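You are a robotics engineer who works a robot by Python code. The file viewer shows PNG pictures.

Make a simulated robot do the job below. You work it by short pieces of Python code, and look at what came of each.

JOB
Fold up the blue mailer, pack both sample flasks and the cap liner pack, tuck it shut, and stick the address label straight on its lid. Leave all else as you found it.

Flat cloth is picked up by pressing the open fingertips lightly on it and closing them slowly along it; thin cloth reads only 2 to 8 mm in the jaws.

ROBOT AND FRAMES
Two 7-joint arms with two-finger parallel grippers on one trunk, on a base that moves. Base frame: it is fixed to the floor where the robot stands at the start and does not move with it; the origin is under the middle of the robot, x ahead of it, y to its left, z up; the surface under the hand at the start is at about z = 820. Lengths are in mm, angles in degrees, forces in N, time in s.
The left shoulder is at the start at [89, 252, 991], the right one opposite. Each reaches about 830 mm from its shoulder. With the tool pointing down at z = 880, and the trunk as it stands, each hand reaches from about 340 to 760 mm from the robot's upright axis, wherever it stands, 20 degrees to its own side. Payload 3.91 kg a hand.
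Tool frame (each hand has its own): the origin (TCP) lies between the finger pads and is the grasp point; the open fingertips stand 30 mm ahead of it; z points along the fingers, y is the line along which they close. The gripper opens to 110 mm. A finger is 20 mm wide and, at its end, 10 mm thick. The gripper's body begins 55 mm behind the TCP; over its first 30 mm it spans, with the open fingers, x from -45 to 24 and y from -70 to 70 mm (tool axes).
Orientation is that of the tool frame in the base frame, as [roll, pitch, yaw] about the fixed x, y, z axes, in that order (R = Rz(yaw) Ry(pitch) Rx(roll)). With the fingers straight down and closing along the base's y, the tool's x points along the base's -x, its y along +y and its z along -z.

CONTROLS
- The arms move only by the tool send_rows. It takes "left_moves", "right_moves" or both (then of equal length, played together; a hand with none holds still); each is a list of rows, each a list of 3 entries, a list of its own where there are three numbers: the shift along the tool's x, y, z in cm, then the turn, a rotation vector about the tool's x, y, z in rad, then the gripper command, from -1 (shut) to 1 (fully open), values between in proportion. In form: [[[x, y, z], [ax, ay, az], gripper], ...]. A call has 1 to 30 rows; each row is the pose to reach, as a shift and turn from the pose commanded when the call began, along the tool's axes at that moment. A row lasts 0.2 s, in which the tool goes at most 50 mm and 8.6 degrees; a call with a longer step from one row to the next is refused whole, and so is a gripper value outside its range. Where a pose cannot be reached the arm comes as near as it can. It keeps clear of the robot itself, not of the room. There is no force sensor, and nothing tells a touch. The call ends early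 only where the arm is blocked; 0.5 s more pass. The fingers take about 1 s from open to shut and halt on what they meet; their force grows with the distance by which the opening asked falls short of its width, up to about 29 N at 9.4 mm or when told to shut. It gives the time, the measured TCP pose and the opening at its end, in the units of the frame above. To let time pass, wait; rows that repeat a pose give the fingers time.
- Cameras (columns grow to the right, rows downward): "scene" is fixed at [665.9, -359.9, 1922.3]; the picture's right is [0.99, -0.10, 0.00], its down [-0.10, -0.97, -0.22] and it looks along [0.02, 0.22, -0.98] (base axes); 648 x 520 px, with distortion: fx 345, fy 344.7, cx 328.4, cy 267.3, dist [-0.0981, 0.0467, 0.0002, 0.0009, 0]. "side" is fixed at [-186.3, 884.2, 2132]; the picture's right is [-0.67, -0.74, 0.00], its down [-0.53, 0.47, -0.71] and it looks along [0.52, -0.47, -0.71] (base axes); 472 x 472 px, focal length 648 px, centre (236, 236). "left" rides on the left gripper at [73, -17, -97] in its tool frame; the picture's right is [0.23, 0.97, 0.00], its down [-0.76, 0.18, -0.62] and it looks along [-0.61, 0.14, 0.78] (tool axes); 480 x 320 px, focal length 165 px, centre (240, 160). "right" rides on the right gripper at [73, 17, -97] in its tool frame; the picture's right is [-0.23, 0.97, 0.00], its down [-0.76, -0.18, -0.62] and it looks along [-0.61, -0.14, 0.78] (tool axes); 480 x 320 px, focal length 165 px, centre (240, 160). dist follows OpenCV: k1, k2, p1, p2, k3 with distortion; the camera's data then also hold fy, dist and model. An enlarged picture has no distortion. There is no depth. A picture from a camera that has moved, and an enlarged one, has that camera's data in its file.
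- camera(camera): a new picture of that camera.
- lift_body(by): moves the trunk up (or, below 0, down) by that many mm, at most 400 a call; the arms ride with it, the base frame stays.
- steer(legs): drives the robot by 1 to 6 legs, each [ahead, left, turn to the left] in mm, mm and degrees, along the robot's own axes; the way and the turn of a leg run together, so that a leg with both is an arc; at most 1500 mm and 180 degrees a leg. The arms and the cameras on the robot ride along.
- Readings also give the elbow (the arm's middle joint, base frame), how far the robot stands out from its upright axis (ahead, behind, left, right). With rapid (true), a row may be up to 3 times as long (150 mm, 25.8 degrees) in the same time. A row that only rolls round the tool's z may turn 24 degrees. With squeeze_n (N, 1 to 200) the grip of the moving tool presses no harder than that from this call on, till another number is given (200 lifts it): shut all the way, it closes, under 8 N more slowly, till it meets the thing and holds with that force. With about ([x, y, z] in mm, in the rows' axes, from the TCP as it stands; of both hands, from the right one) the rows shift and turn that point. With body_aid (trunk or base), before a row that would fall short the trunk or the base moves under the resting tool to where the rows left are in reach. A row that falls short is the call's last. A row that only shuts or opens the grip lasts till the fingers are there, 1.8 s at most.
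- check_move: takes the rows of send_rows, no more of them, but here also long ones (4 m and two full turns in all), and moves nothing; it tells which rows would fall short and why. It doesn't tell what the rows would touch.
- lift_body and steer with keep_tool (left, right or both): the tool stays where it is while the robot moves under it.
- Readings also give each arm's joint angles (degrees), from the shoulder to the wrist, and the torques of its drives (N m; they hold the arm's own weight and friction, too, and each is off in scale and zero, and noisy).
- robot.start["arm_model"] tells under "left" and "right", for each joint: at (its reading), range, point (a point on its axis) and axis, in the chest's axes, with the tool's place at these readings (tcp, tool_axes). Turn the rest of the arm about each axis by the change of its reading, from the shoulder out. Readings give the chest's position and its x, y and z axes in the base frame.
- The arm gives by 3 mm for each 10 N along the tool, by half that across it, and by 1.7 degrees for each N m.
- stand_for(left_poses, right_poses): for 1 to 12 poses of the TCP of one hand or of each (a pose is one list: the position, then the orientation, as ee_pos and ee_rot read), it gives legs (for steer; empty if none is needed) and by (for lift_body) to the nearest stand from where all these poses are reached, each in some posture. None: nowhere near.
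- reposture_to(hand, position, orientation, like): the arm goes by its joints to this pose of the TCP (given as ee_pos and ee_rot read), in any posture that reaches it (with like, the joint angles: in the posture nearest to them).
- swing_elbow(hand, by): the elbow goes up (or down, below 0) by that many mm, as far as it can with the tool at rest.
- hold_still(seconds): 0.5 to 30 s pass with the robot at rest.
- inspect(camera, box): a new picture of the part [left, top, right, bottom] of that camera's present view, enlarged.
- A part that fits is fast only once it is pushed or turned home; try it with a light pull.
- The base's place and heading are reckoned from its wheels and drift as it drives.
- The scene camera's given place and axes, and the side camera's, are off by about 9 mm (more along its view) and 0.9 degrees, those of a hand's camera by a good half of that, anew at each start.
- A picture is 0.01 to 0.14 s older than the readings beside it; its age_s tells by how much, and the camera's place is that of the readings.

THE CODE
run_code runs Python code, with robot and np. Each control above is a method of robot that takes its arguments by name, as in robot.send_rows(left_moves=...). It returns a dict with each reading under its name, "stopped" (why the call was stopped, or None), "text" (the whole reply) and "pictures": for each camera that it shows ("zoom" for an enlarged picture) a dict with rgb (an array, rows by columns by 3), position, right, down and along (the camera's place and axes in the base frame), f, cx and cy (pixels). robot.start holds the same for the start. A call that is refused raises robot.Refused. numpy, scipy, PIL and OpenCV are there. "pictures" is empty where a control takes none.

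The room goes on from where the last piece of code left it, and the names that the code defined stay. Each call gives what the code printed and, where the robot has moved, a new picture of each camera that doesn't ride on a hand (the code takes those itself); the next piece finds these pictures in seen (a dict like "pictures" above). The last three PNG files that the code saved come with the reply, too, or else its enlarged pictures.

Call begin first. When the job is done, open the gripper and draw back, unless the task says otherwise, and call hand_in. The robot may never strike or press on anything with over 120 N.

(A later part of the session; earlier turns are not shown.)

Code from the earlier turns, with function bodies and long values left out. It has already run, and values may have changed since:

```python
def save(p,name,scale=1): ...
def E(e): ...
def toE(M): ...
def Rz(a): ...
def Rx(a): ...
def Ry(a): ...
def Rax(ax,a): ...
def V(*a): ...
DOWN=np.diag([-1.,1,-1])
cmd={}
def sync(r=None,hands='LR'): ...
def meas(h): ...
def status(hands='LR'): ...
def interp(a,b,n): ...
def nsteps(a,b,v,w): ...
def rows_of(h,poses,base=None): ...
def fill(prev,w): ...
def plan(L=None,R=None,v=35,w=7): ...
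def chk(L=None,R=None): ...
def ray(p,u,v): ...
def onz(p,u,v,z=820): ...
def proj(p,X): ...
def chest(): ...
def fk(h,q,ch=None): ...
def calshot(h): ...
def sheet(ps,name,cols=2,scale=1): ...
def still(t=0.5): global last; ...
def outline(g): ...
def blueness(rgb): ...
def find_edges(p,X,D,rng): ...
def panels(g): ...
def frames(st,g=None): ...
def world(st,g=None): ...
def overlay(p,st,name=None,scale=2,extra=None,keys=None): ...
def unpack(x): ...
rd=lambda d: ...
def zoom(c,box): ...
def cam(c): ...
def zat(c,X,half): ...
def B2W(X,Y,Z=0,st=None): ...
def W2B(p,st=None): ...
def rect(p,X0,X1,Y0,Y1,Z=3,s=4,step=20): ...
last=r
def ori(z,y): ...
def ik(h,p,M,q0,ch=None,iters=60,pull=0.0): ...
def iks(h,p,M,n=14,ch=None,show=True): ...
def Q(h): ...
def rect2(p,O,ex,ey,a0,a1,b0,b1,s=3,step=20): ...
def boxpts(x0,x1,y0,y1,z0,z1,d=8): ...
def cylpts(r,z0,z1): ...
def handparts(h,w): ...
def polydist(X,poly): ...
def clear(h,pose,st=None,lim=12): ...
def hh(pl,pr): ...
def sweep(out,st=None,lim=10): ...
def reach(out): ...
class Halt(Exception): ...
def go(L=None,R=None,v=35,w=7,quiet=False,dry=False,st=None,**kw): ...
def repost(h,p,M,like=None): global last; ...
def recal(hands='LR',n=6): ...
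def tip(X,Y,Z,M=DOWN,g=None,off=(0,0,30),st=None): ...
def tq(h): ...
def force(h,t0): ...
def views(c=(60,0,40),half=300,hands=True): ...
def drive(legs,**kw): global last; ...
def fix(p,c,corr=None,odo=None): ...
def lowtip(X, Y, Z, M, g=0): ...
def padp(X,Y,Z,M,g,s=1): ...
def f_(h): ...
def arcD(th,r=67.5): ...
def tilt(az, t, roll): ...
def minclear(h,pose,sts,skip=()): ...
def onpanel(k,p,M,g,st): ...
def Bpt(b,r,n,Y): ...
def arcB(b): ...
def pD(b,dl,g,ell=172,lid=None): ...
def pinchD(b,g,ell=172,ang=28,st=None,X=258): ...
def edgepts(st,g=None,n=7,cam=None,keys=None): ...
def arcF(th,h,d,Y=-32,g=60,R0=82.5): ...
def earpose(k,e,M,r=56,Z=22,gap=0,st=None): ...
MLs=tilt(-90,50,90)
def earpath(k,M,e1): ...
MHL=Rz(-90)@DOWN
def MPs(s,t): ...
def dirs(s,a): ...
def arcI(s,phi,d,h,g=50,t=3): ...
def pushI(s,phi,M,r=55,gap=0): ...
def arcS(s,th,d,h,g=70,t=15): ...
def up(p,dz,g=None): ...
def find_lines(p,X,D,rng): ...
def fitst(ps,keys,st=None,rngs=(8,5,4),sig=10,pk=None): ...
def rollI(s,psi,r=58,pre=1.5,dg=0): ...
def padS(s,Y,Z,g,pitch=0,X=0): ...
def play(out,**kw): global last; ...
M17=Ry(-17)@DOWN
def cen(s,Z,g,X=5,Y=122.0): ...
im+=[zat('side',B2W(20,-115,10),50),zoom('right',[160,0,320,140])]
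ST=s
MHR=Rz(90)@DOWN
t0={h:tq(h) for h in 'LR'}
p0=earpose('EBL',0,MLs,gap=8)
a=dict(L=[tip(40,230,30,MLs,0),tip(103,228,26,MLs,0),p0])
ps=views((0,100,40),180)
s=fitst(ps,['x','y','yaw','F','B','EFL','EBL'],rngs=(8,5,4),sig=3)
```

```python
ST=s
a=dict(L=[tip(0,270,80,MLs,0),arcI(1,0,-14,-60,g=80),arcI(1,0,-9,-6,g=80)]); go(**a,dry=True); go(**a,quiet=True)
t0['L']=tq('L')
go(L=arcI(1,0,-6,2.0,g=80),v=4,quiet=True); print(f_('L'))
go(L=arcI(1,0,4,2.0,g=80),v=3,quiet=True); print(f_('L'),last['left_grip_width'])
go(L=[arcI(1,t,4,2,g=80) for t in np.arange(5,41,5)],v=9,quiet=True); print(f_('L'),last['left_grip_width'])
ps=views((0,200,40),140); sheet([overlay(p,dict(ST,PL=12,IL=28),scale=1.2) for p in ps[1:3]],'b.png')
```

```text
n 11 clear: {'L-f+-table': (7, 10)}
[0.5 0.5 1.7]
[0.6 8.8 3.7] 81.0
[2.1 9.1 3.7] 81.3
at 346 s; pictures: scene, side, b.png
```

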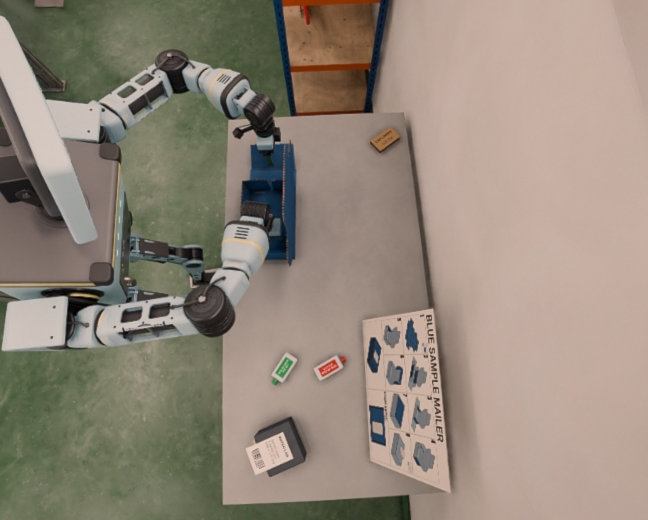

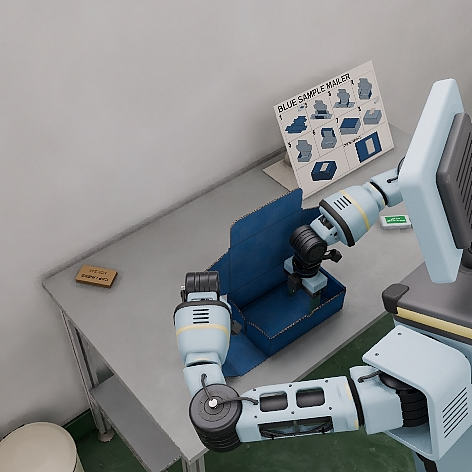

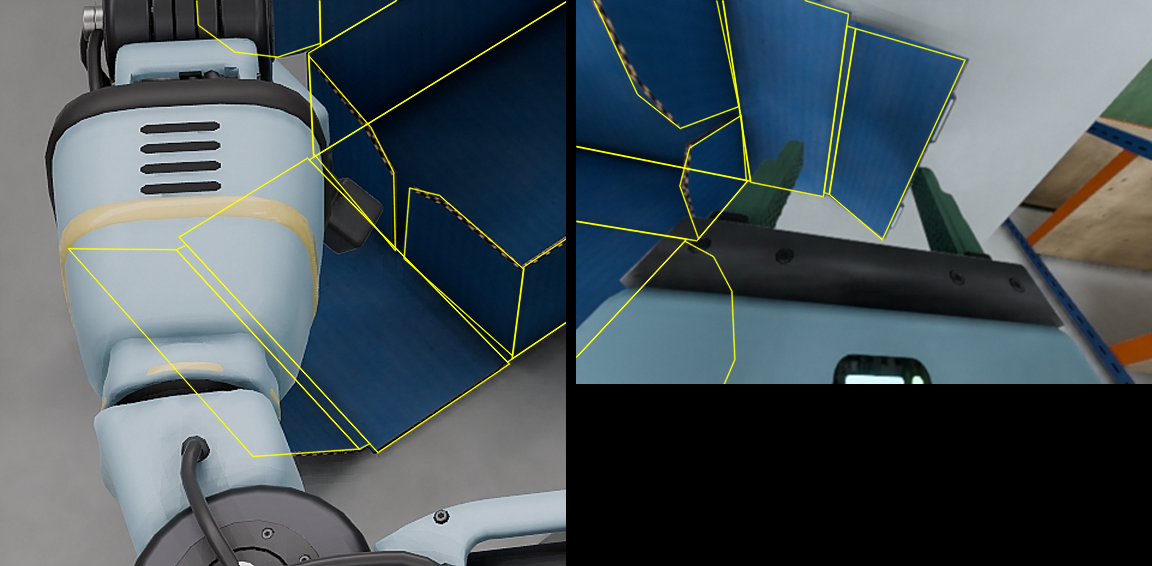

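```python
go(L=[arcI(1,t,np.interp(t,[40,70,90],[4,2.5,1]),2.5,g=80) for t in np.arange(45,101,5)],v=9,quiet=True); print(f_('L'))
go(L=[arcI(1,t,0,2.5,g=80) for t in (90,75,60,45)]+[arcI(1,30,-15,-30,g=80)],v=18,quiet=True)
ps=views((0,200,40),140); s=fitst(ps,['IL'],dict(ST,PL=12,IL=34),rngs=(20,10,5),sig=15); ST=s
ML2=tilt(-90,55,90)
a=dict(L=[tip(0,290,85,ML2,0),tip(0,297,40,ML2,0),pushI(1,46,ML2,gap=7)]); ok=go(**a,dry=True)
sheet([overlay(p,s,scale=1.2) for p in ps[1:3]],'b.png')
```

```text
[-0.9  2.8 -0.2]
[37, 4, 21, 5, 38, 35, 24, 0] med 0.84 {'IL': 21.2}
n 11 clear: {'L-f--IL': (1, 10), 'L-f+-IL': (1, 10)}
at 350 s; pictures: scene, side, b.png
```

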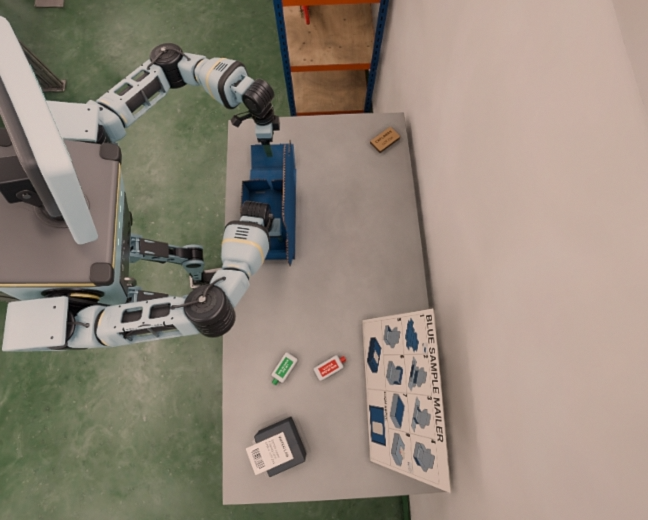

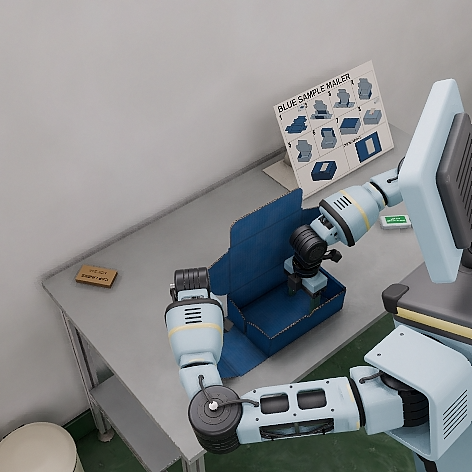

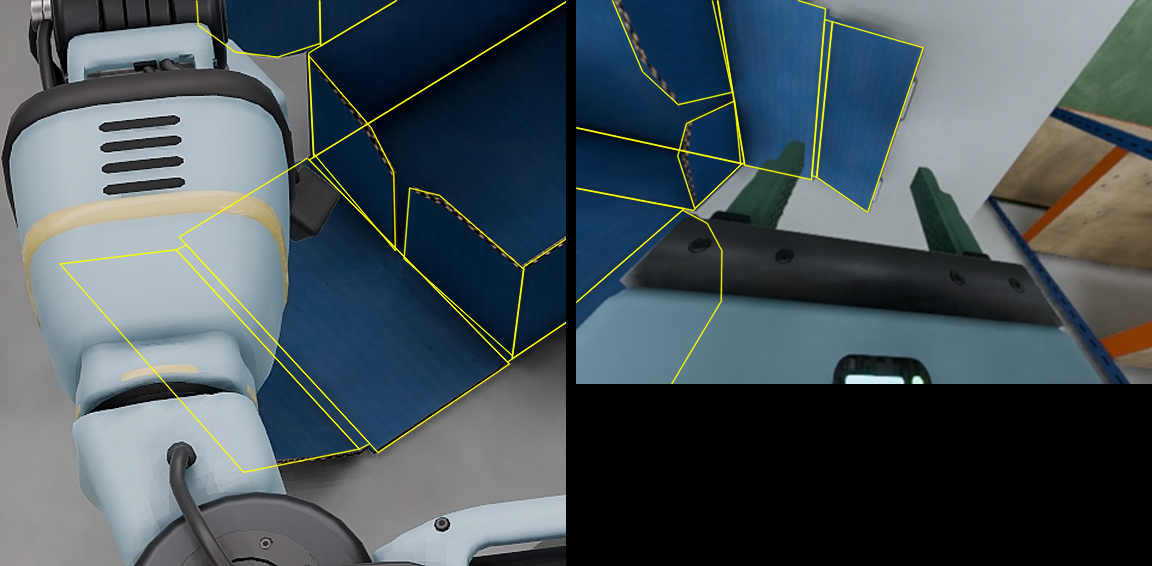

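```python
a=dict(L=[tip(0,300,80,ML2,0),tip(0,305,30,ML2,0),pushI(1,33,ML2,gap=5)]); ok=go(**a,dry=True); go(**a,quiet=True)
path=[pushI(1,p,ML2) for p in np.arange(42,171,8)]
go(L=path[:9],v=12,quiet=True); ps=views((0,180,40),140); im=[overlay(p,dict(ST,PL=40,IL=66),scale=1.2) for p in ps[1:3]]
go(L=path[9:],v=10,quiet=True)
go(L=[pushI(1,p,ML2) for p in (160,145,130,115,100,85,70)],v=18,quiet=True)
ps=views((0,180,40),140); s=fitst(ps,['IL','SL'],dict(ST,PL=35,IL=62),rngs=(20,10,5),sig=10)
sheet(im+[overlay(p,s,scale=1.2) for p in ps[1:3]],'b.png'); save(overlay(zat('side',B2W(-80,210,5),22),s,scale=1.3),'a.png')
```

```text
n 12 clear: {'L-f--IL': (0, 11)}
[42, 21, 32, 5, 34, 49, 31, 0] med 0.98 {'IL': 65.9, 'SL': -1.1}
at 359 s; pictures: scene, side, b.png, a.png
```

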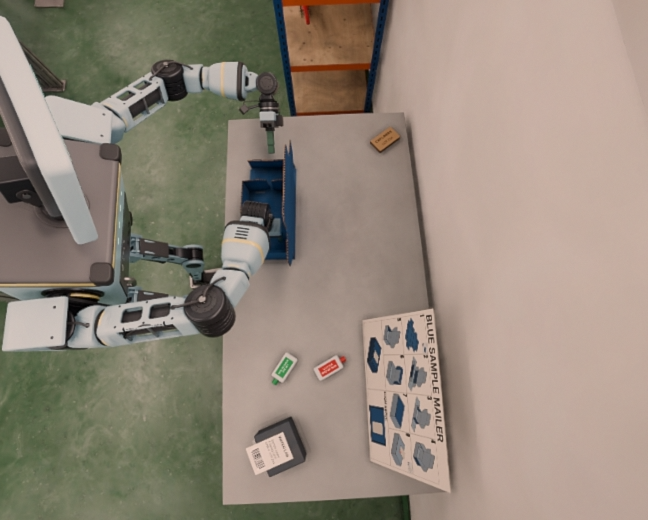

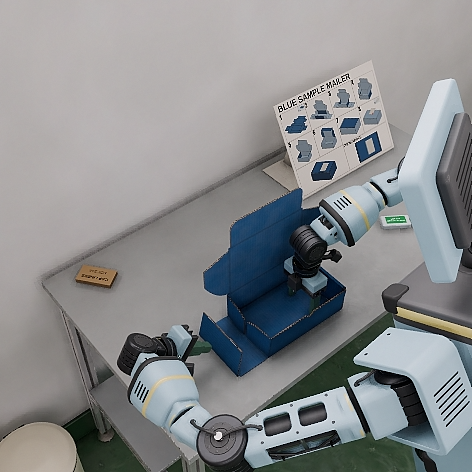

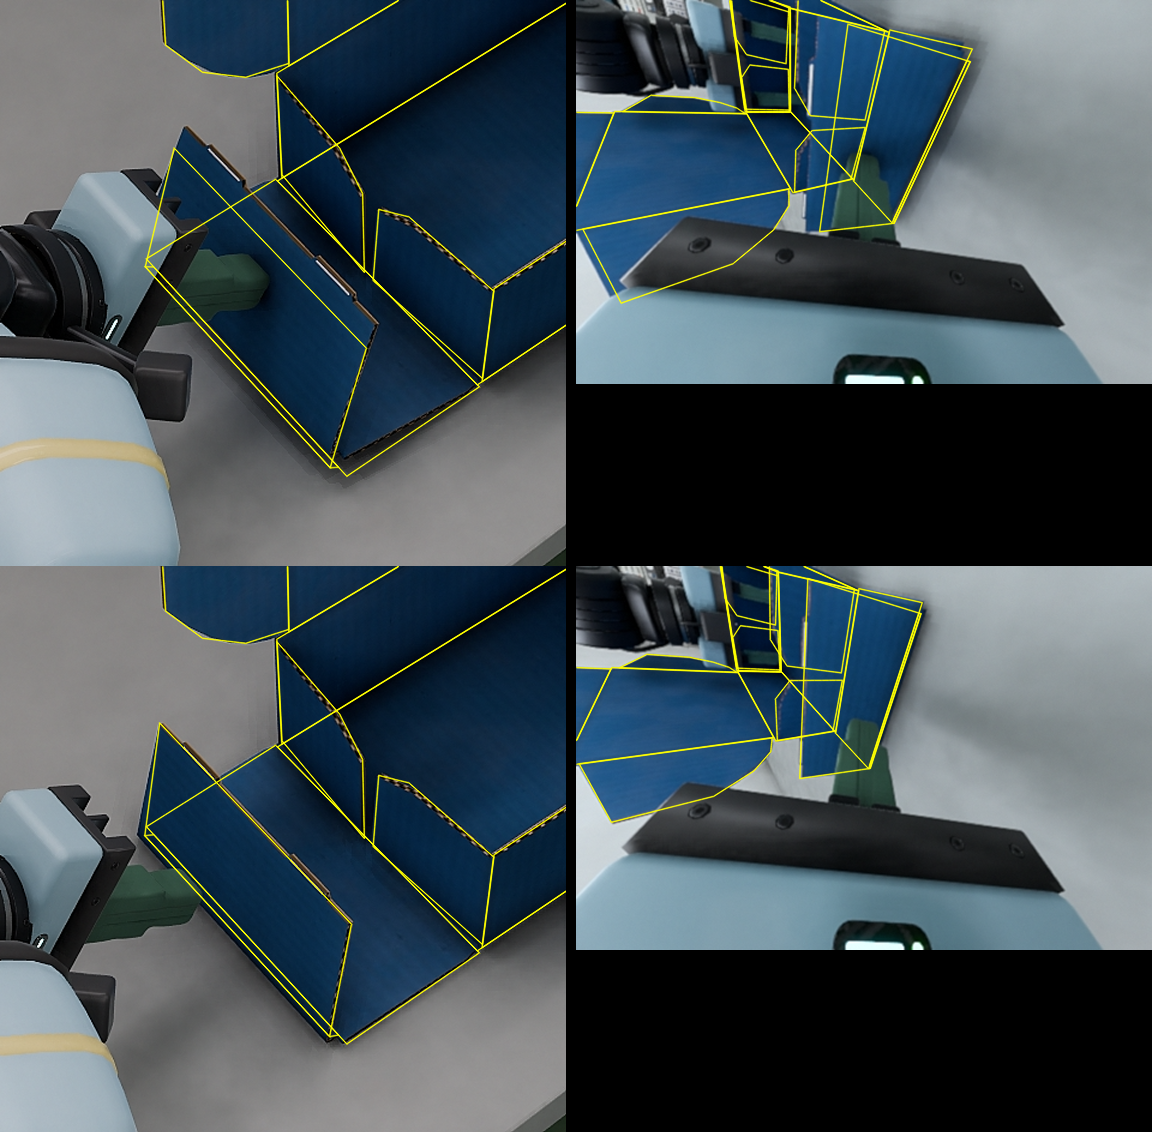

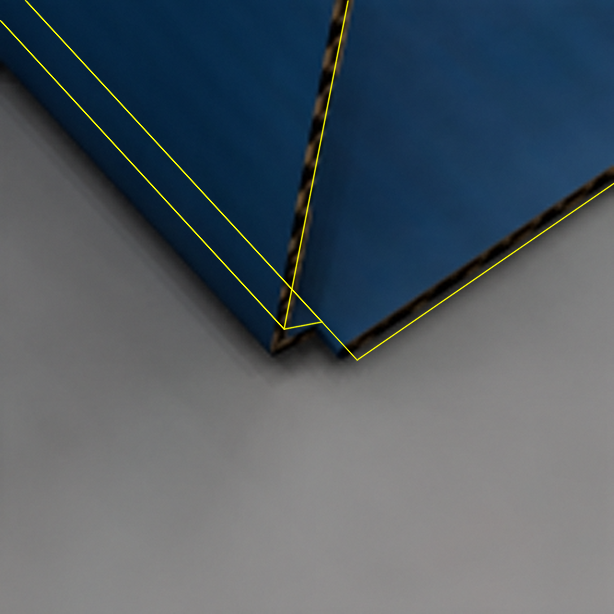

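```python
ST.update(PL=18,IL=83,SL=0)
p0=arcS(1,0,-8,-3,g=110)
a=dict(L=[tip(0,250,120,ML2,0),up(p0,100)]); go(**a,dry=True); go(**a,quiet=True); still()
go(L=p0,dry=True); go(L=p0,v=15,quiet=True)
t0['L']=tq('L')
go(L=arcS(1,0,-6,3.8,g=110),v=3,quiet=True); print(f_('L'))
go(L=arcS(1,0,2.5,3.8,g=110),v=3,quiet=True); print(f_('L'))
go(L=[arcS(1,t,2.5,3.8,g=110) for t in np.arange(5,36,5)],v=9,quiet=True); print(f_('L'))
ps=views((0,160,50),140); sheet([overlay(p,dict(ST,SL=34),scale=1.2) for p in ps[:3]],'b.png')
```

```text
n 8 clear: {}
n 3 clear: {'L-f+-table': (7, 2), 'L-f+-PL': (9, 2), 'L-f+-IL': (6, 2), 'L-f--EFL': (4, 2), 'L-f--EBL': (2, 2)}
[-0.1  0.8  0.9]
[ 2.  10.9  0.3]
[ 1.2 10.3  3.4]
at 367 s; pictures: scene, side, b.png
```

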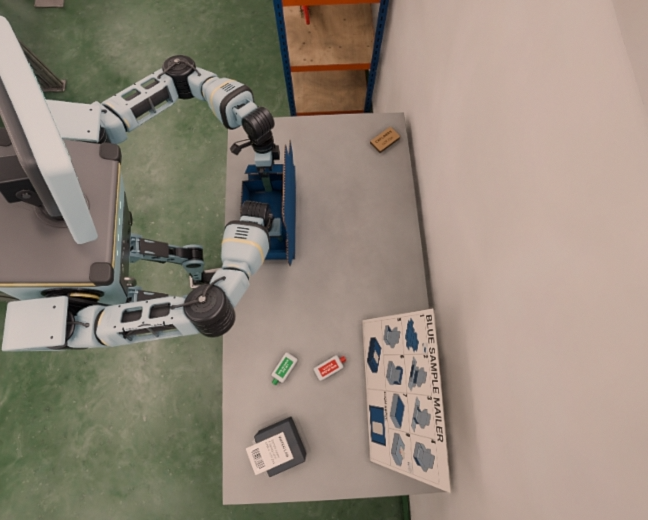

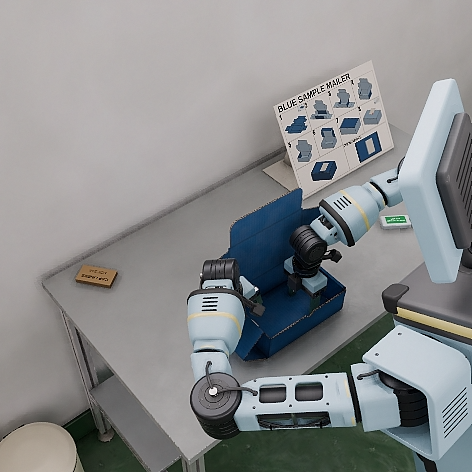

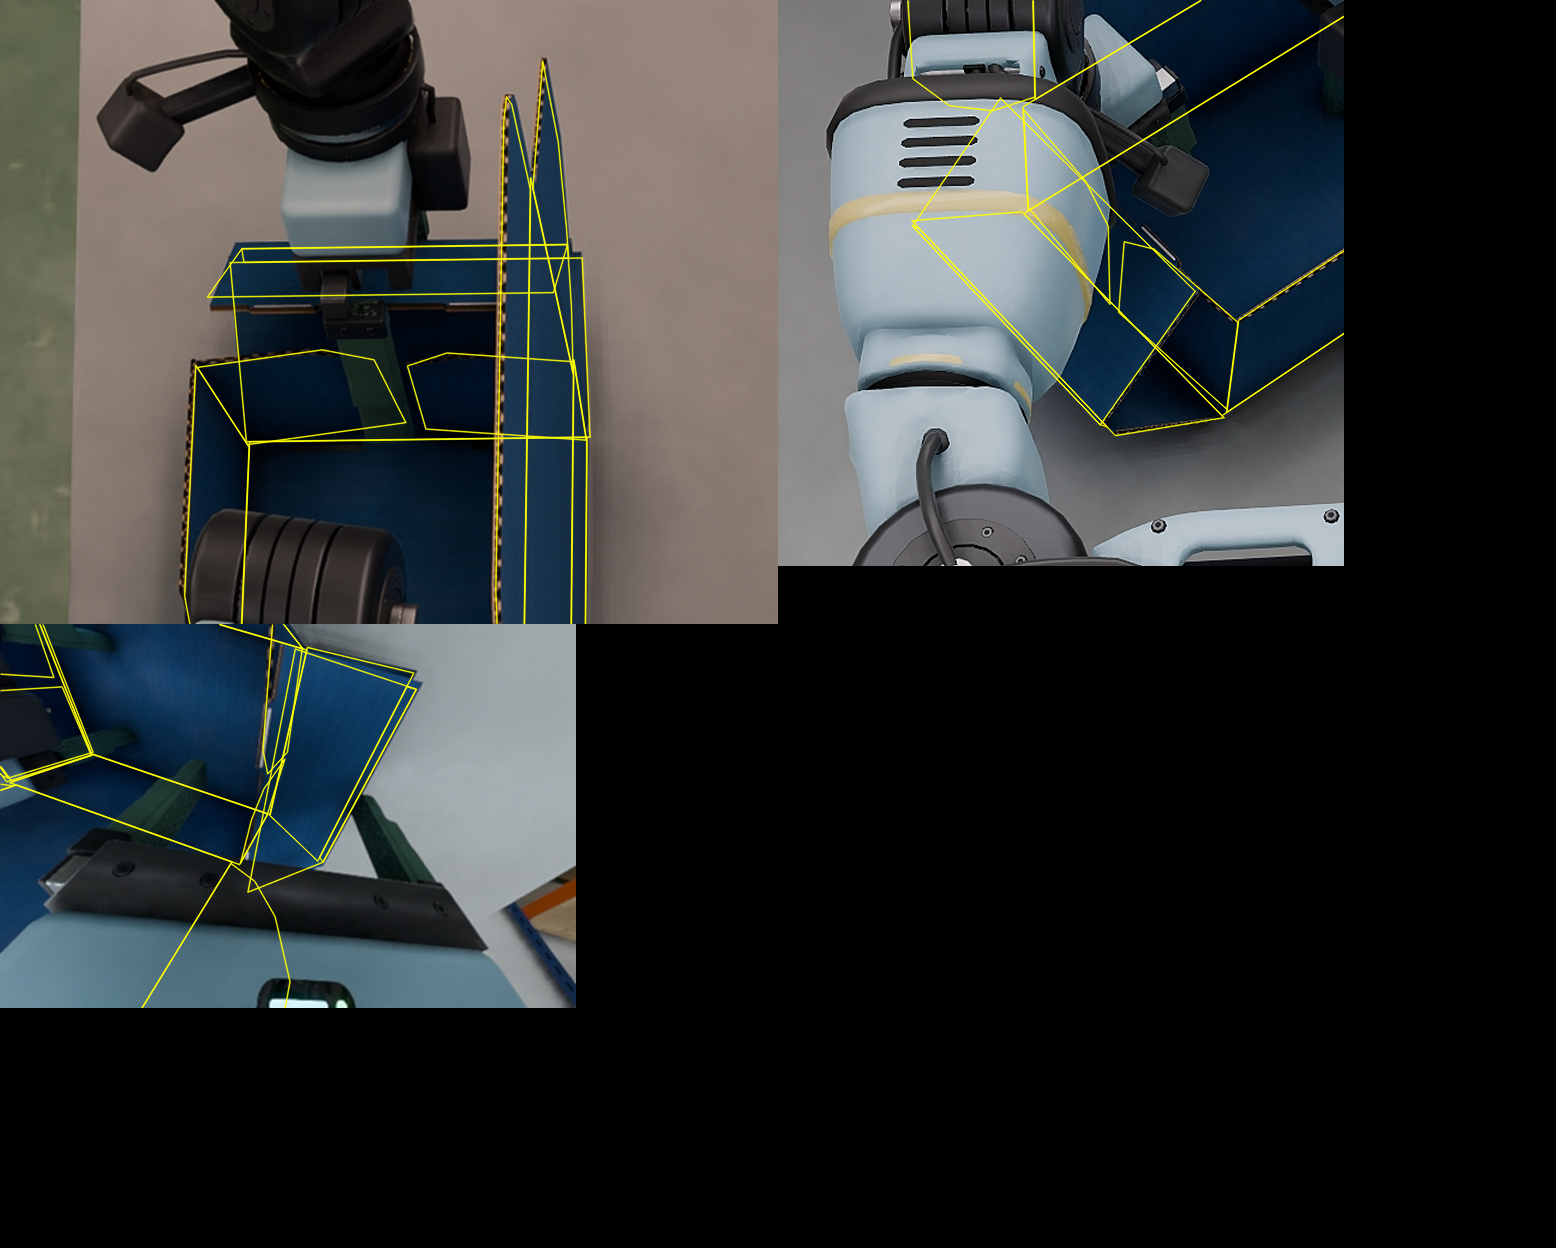

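```python
go(L=[arcS(1,t,np.interp(t,[35,60],[2.5,1.5]),3.8,g=110) for t in np.arange(40,66,5)],v=9,quiet=True); print(f_('L'))
im=[cam('left')]
go(L=[arcS(1,t,d,3.8,g=110) for t,d in ((55,0),(45,-1),(35,-3),(27,-9))],v=12,quiet=True)
ps=views((0,140,60),140); s=fitst(ps,['SL','IL'],dict(ST,SL=28),rngs=(10,8,5),sig=8)
sheet([overlay(p,s,scale=1.2) for p in ps[:3]]+im,'b.png')
```

```text
[-0.3  7.7  7.9]
[33, 1, 6, 6, 24, 22, 23, 0] med 1.04 {'SL': 33.7, 'IL': 82.6}
at 371 s; pictures: scene, side, b.png
```

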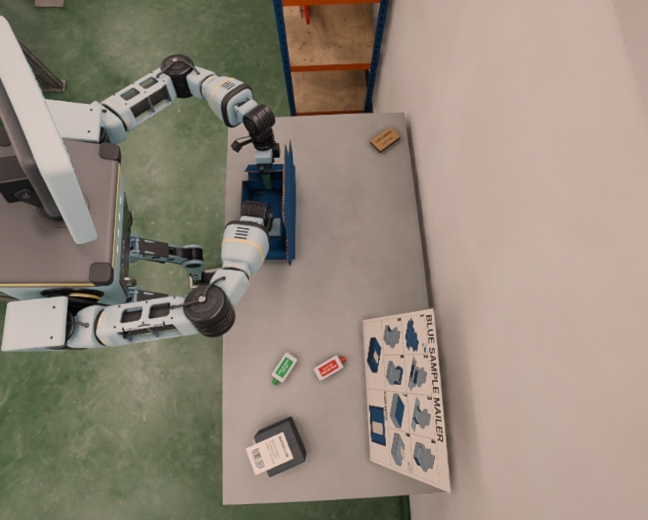

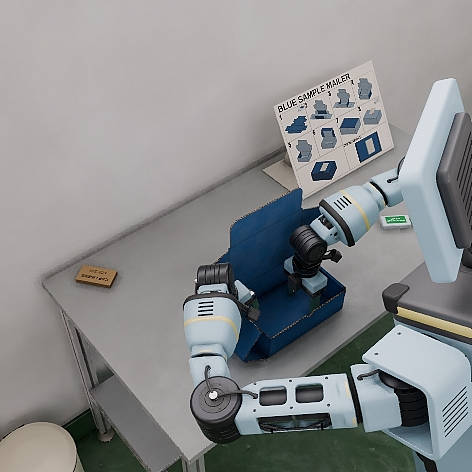

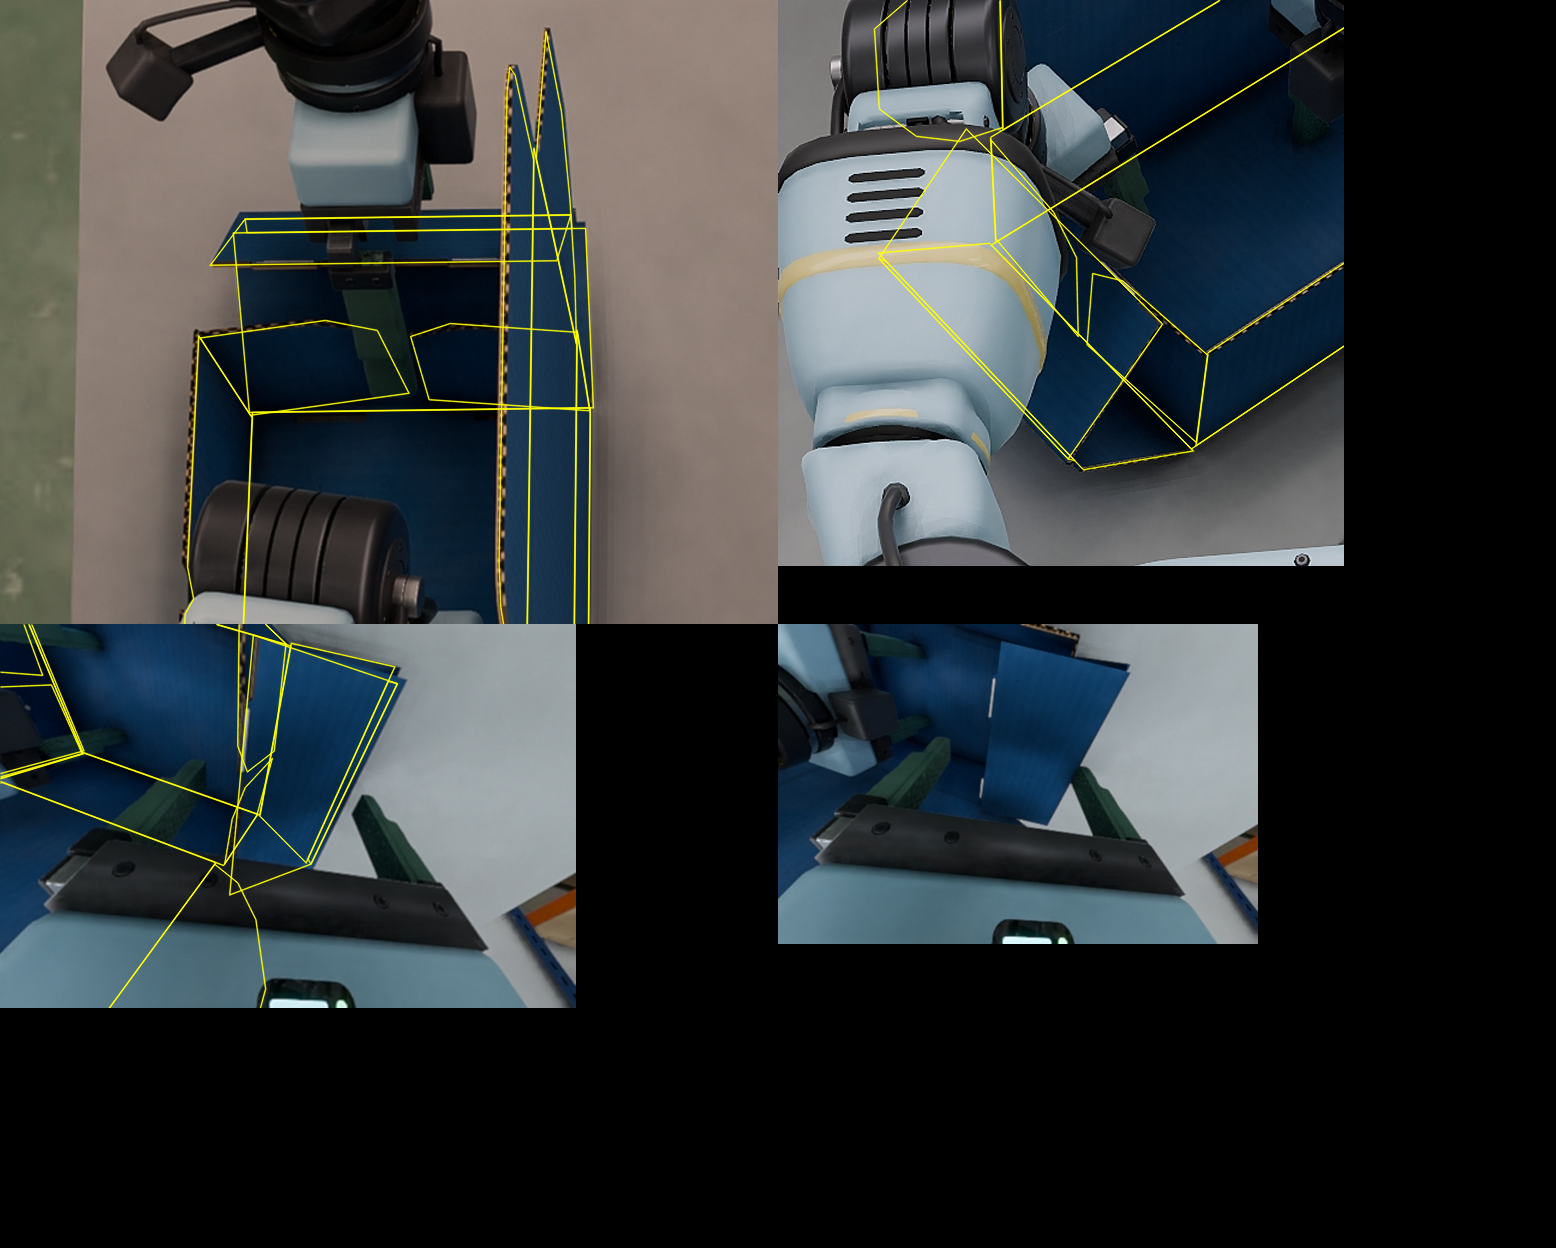

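```python
ST=s; ST['y']+=1.0
go(L=[arcS(1,32,-8,19,g=110)],v=8,quiet=True); t0['L']=tq('L')
go(L=arcS(1,34,1.0,19,g=110),v=3,quiet=True); print(f_('L'))
go(L=[arcS(1,t,np.interp(t,[35,60,75],[1.5,1.5,0]),19,g=110) for t in np.arange(39,80,5)],v=9,quiet=True); print(f_('L'))
go(L=[arcS(1,84,0,19,g=100),arcS(1,88,0,19,g=86),arcS(1,92,0,19,g=72)],v=9,quiet=True); print(f_('L'),last['left_grip_width'])
ps=views((0,100,60),130); sheet([overlay(p,dict(ST,SL=90),scale=1.2) for p in ps[:3]]+[ps[2]],'b.png')
```

```text
[0.2 1.9 0.8]
[-0.1  1.5 -2.4]
[-0.6  6.6 -1.3] 72.7
at 376 s; pictures: scene, side, b.png
```

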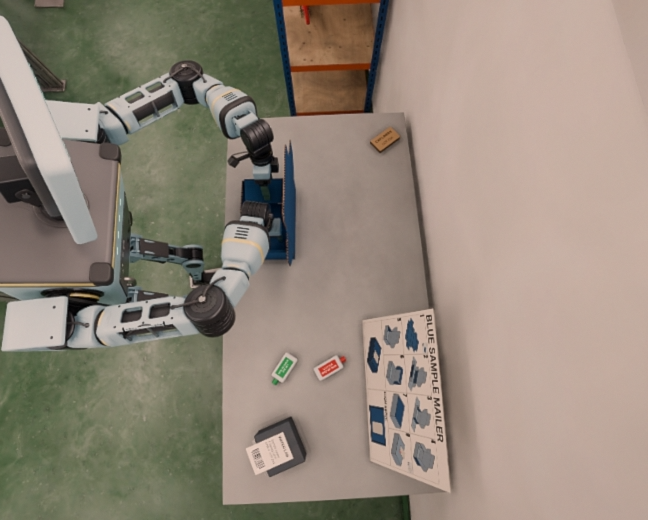

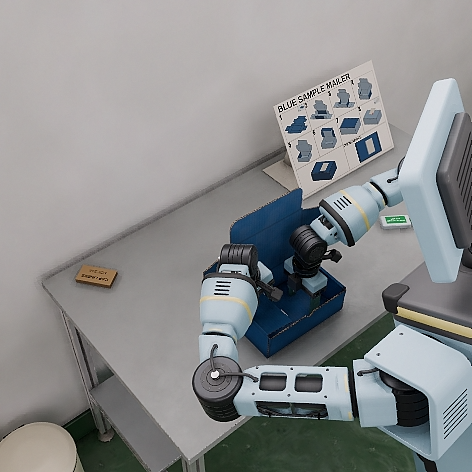

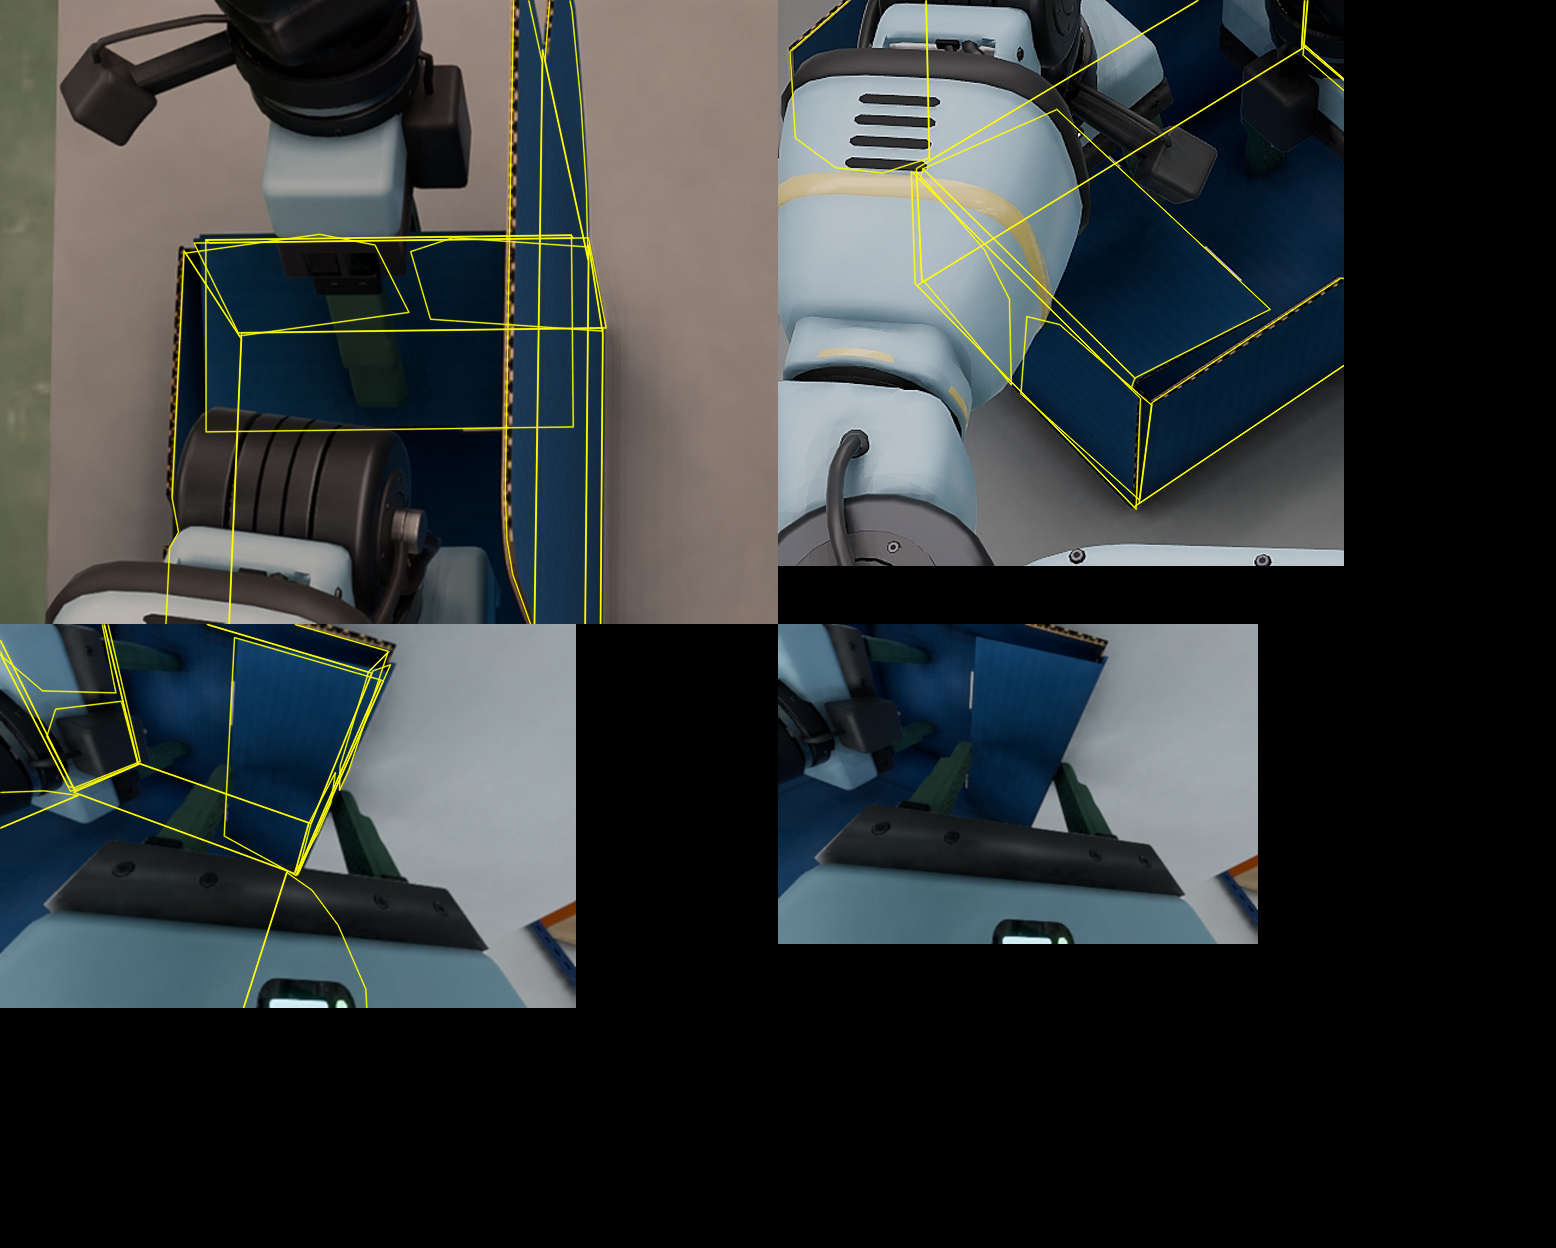

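```python
ST['y']+=0.5
for psi,r in ((12,57),(24,57),(34,57),(43,58),(52,59),(60,60),(67,61),(74,62),(80,63),(86,64)):
    go(L=rollI(1,psi,r=r),v=6,quiet=True,squeeze_n=25); print(psi,round(cmd['L'][2],1),last['left_grip_width'],f_('L'),meas('L')[0]-cmd['L'][0])
go(L=padS(1,125.4,24,12.2,17,5),v=4,w=3,quiet=True); print(last['left_grip_width'],f_('L'))
go(L=padS(1,125.6,23,7,17,5),v=4,quiet=True); print(last['left_grip_width'],f_('L'))
im=[zoom('left',[160,0,320,140])]
t0['L']=tq('L')
for Z in np.arange(21,-12,-2):
    go(L=padS(1,125.6,Z,7,17,5),quiet=True); f=f_('L'); print(Z,last['left_grip_width'],f,meas('L')[0]-cmd['L'][0])
    if f[2]>40: break
im+=[zoom('left',[160,0,320,140]),zat('scene',B2W(0,115,10),70)]; sheet(im,'a.png',scale=1.3)
```

```text
12 61.7 62.5 [-0.7  3.   1. ] [0.3 0.6 1.3]
24 58.0 58.9 [-0.3  4.1  2.4] [1.4 0.9 2.3]
34 53.4 54.4 [0.1 3.7 2.7] [-0.3 -0.5  1.3]
43 48.9 49.3 [0.  5.  3.7] [-0.7  0.9  2.4]
52 43.1 44.6 [-0.7  5.2  3.8] [-1.   0.9  1.7]
60 37.1 37.5 [-0.9  5.4  4.5] [0.1 1.8 2.5]
67 31.1 31.8 [-0.7  4.4  4.1] [0.6 1.7 2.4]
74 24.5 26.1 [-0.7  4.4  5.6] [-1.   0.7  1.9]
80 18.5 20.6 [0.6 4.7 6.8] [ 0.5 -0.3  4.3]
86 12.2 15.0 [1.2 3.9 7.1] [ 0.3 -0.8  2.9]
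13.9 [-4.8  3.5  4.4]
9.5 [-4.1  3.3  3.4]
21 9.0 [-2.9  1.4  6.8] [-0.8 -0.1  4.6]
19 8.9 [-3.8  2.4 10.9] [-0.8 -0.   6.5]
17 9.1 [-2.9  1.7 13.1] [-1.1  1.2  7.1]
15 9.1 [-0.9  1.  14. ] [-0.3 -0.   5.7]
13 9.1 [-1.5  1.6 14.5] [-0.3  1.1  6.8]
11 9.1 [-0.6  1.6 15.1] [0.9 0.2 7.8]
9 9.1 [-0.1  1.5 15. ] [ 0.7 -0.   7.8]
7 9.0 [ 2.8  0.6 14.3] [1.9 0.4 8.1]
5 9.1 [ 0.8  1.3 18.9] [1.9 0.4 9.7]
3 9.5 [ 0.   2.3 22. ] [ 1.   1.2 11.5]
1 9.5 [-0.1  4.4 24.8] [ 1.   1.2 13. ]
-1 9.5 [ 2.4  3.6 26.3] [ 1.2  0.6 12.9]
-3 9.3 [-0.6  5.1 30.1] [ 0.7  0.3 16.3]
-5 9.5 [-0.4  4.9 30.1] [ 0.4 -0.3 15.3]
-7 9.5 [-0.1  3.5 33.4] [ 0.4 -0.3 17.1]
-9 9.5 [-4.6  4.8 37.4] [ 0.4 -0.3 18.8]
-11 9.5 [-2.   4.2 40.7] [ 0.2 -0.4 19.7]
at 394 s; pictures: scene, side, a.png
```

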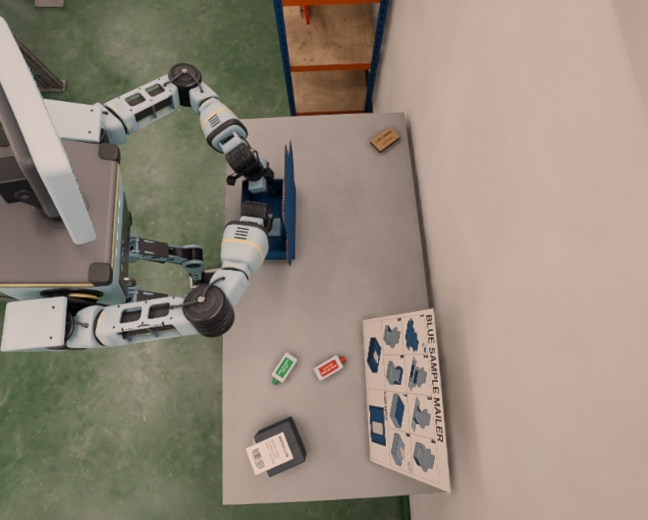

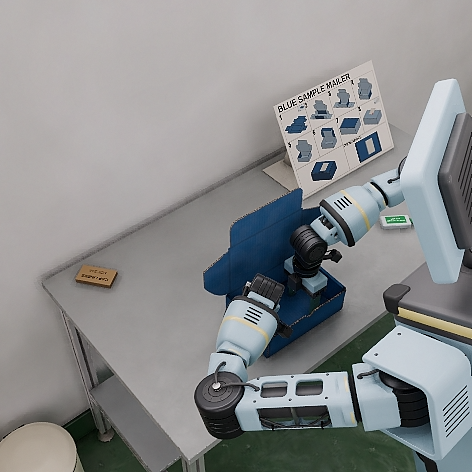

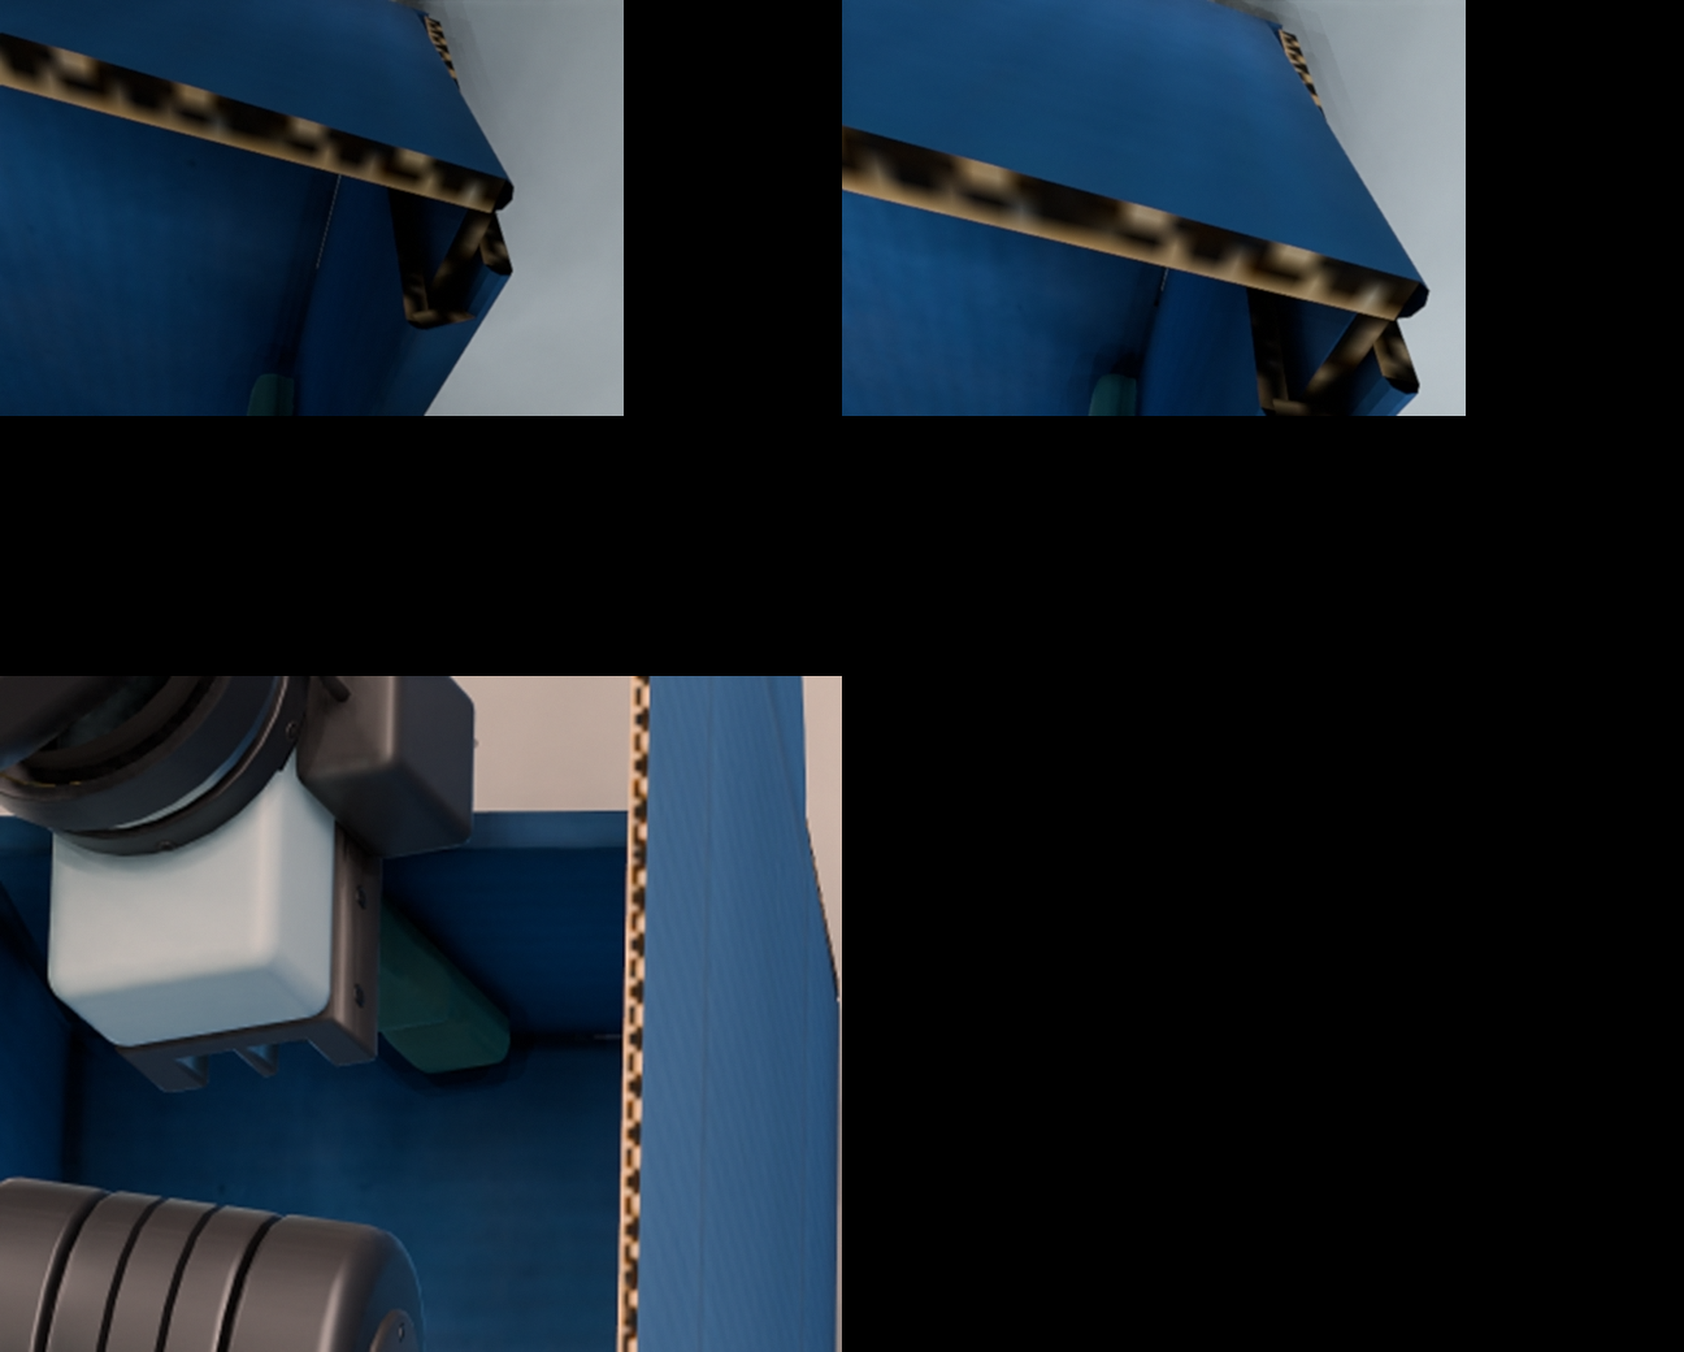

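```python
go(L=[cen(1,-11,20)]*2,quiet=True)
go(L=cen(1,22,20),v=4,quiet=True); still(2)
im=[zoom('left',[160,0,320,140])]
go(L=[cen(1,40,26),cen(1,115,30)],v=15,quiet=True)
ST.update(SL=90,PL=90,IL=90,EFL=90,EBL=90)
go(R=tip(-6,-55,30,MHR,70),v=15,quiet=True)
a=dict(L=[tip(-20,200,130,DOWN,100),tip(-20,330,140,DOWN,100)],R=[tip(-10,-70,130,MHR,70),tip(-20,-300,140,Rz(30)@DOWN,100)]); go(**a,dry=True); go(**a)
ps=views((0,0,50),200); s=fitst(ps,['x','y','yaw','F','B','LID'],rngs=(8,5,4),sig=4)
sheet([overlay(p,s,scale=1.2) for p in ps],'b.png'); sheet(im+[zat('scene',B2W(0,115,10),70),zat('side',B2W(0,-115,10),70)],'a.png',scale=1.2)
```

```text
n 12 clear: {}
L pos [529.4 416.1 989.8] rot [-179.6    0.   175.4] w 99.9 err [ 0.6  0.  -0.2] 0.4deg q [109.  65. -76.  95.  88. -98.  25.] el [ 252.  539. 1134.]
R pos [ 474.1 -209.5  989.6] rot [-179.5    0.  -154.6] w 100.4 err [-2.5  2.3 -0.4] 0.5deg q [ 140.   45. -114.  115.  102.  -78.   40.] el [ 320. -469. 1244.]
t 406.0 stopped None
[28, 25, 7, 5, 19, 28, 0, 1] med 0.27 {'x': 521.4, 'y': 85.2, 'yaw': -5.0, 'F': 85.9, 'B': 89.1, 'LID': 1.3}
at 406 s; pictures: scene, side, b.png, a.png
```

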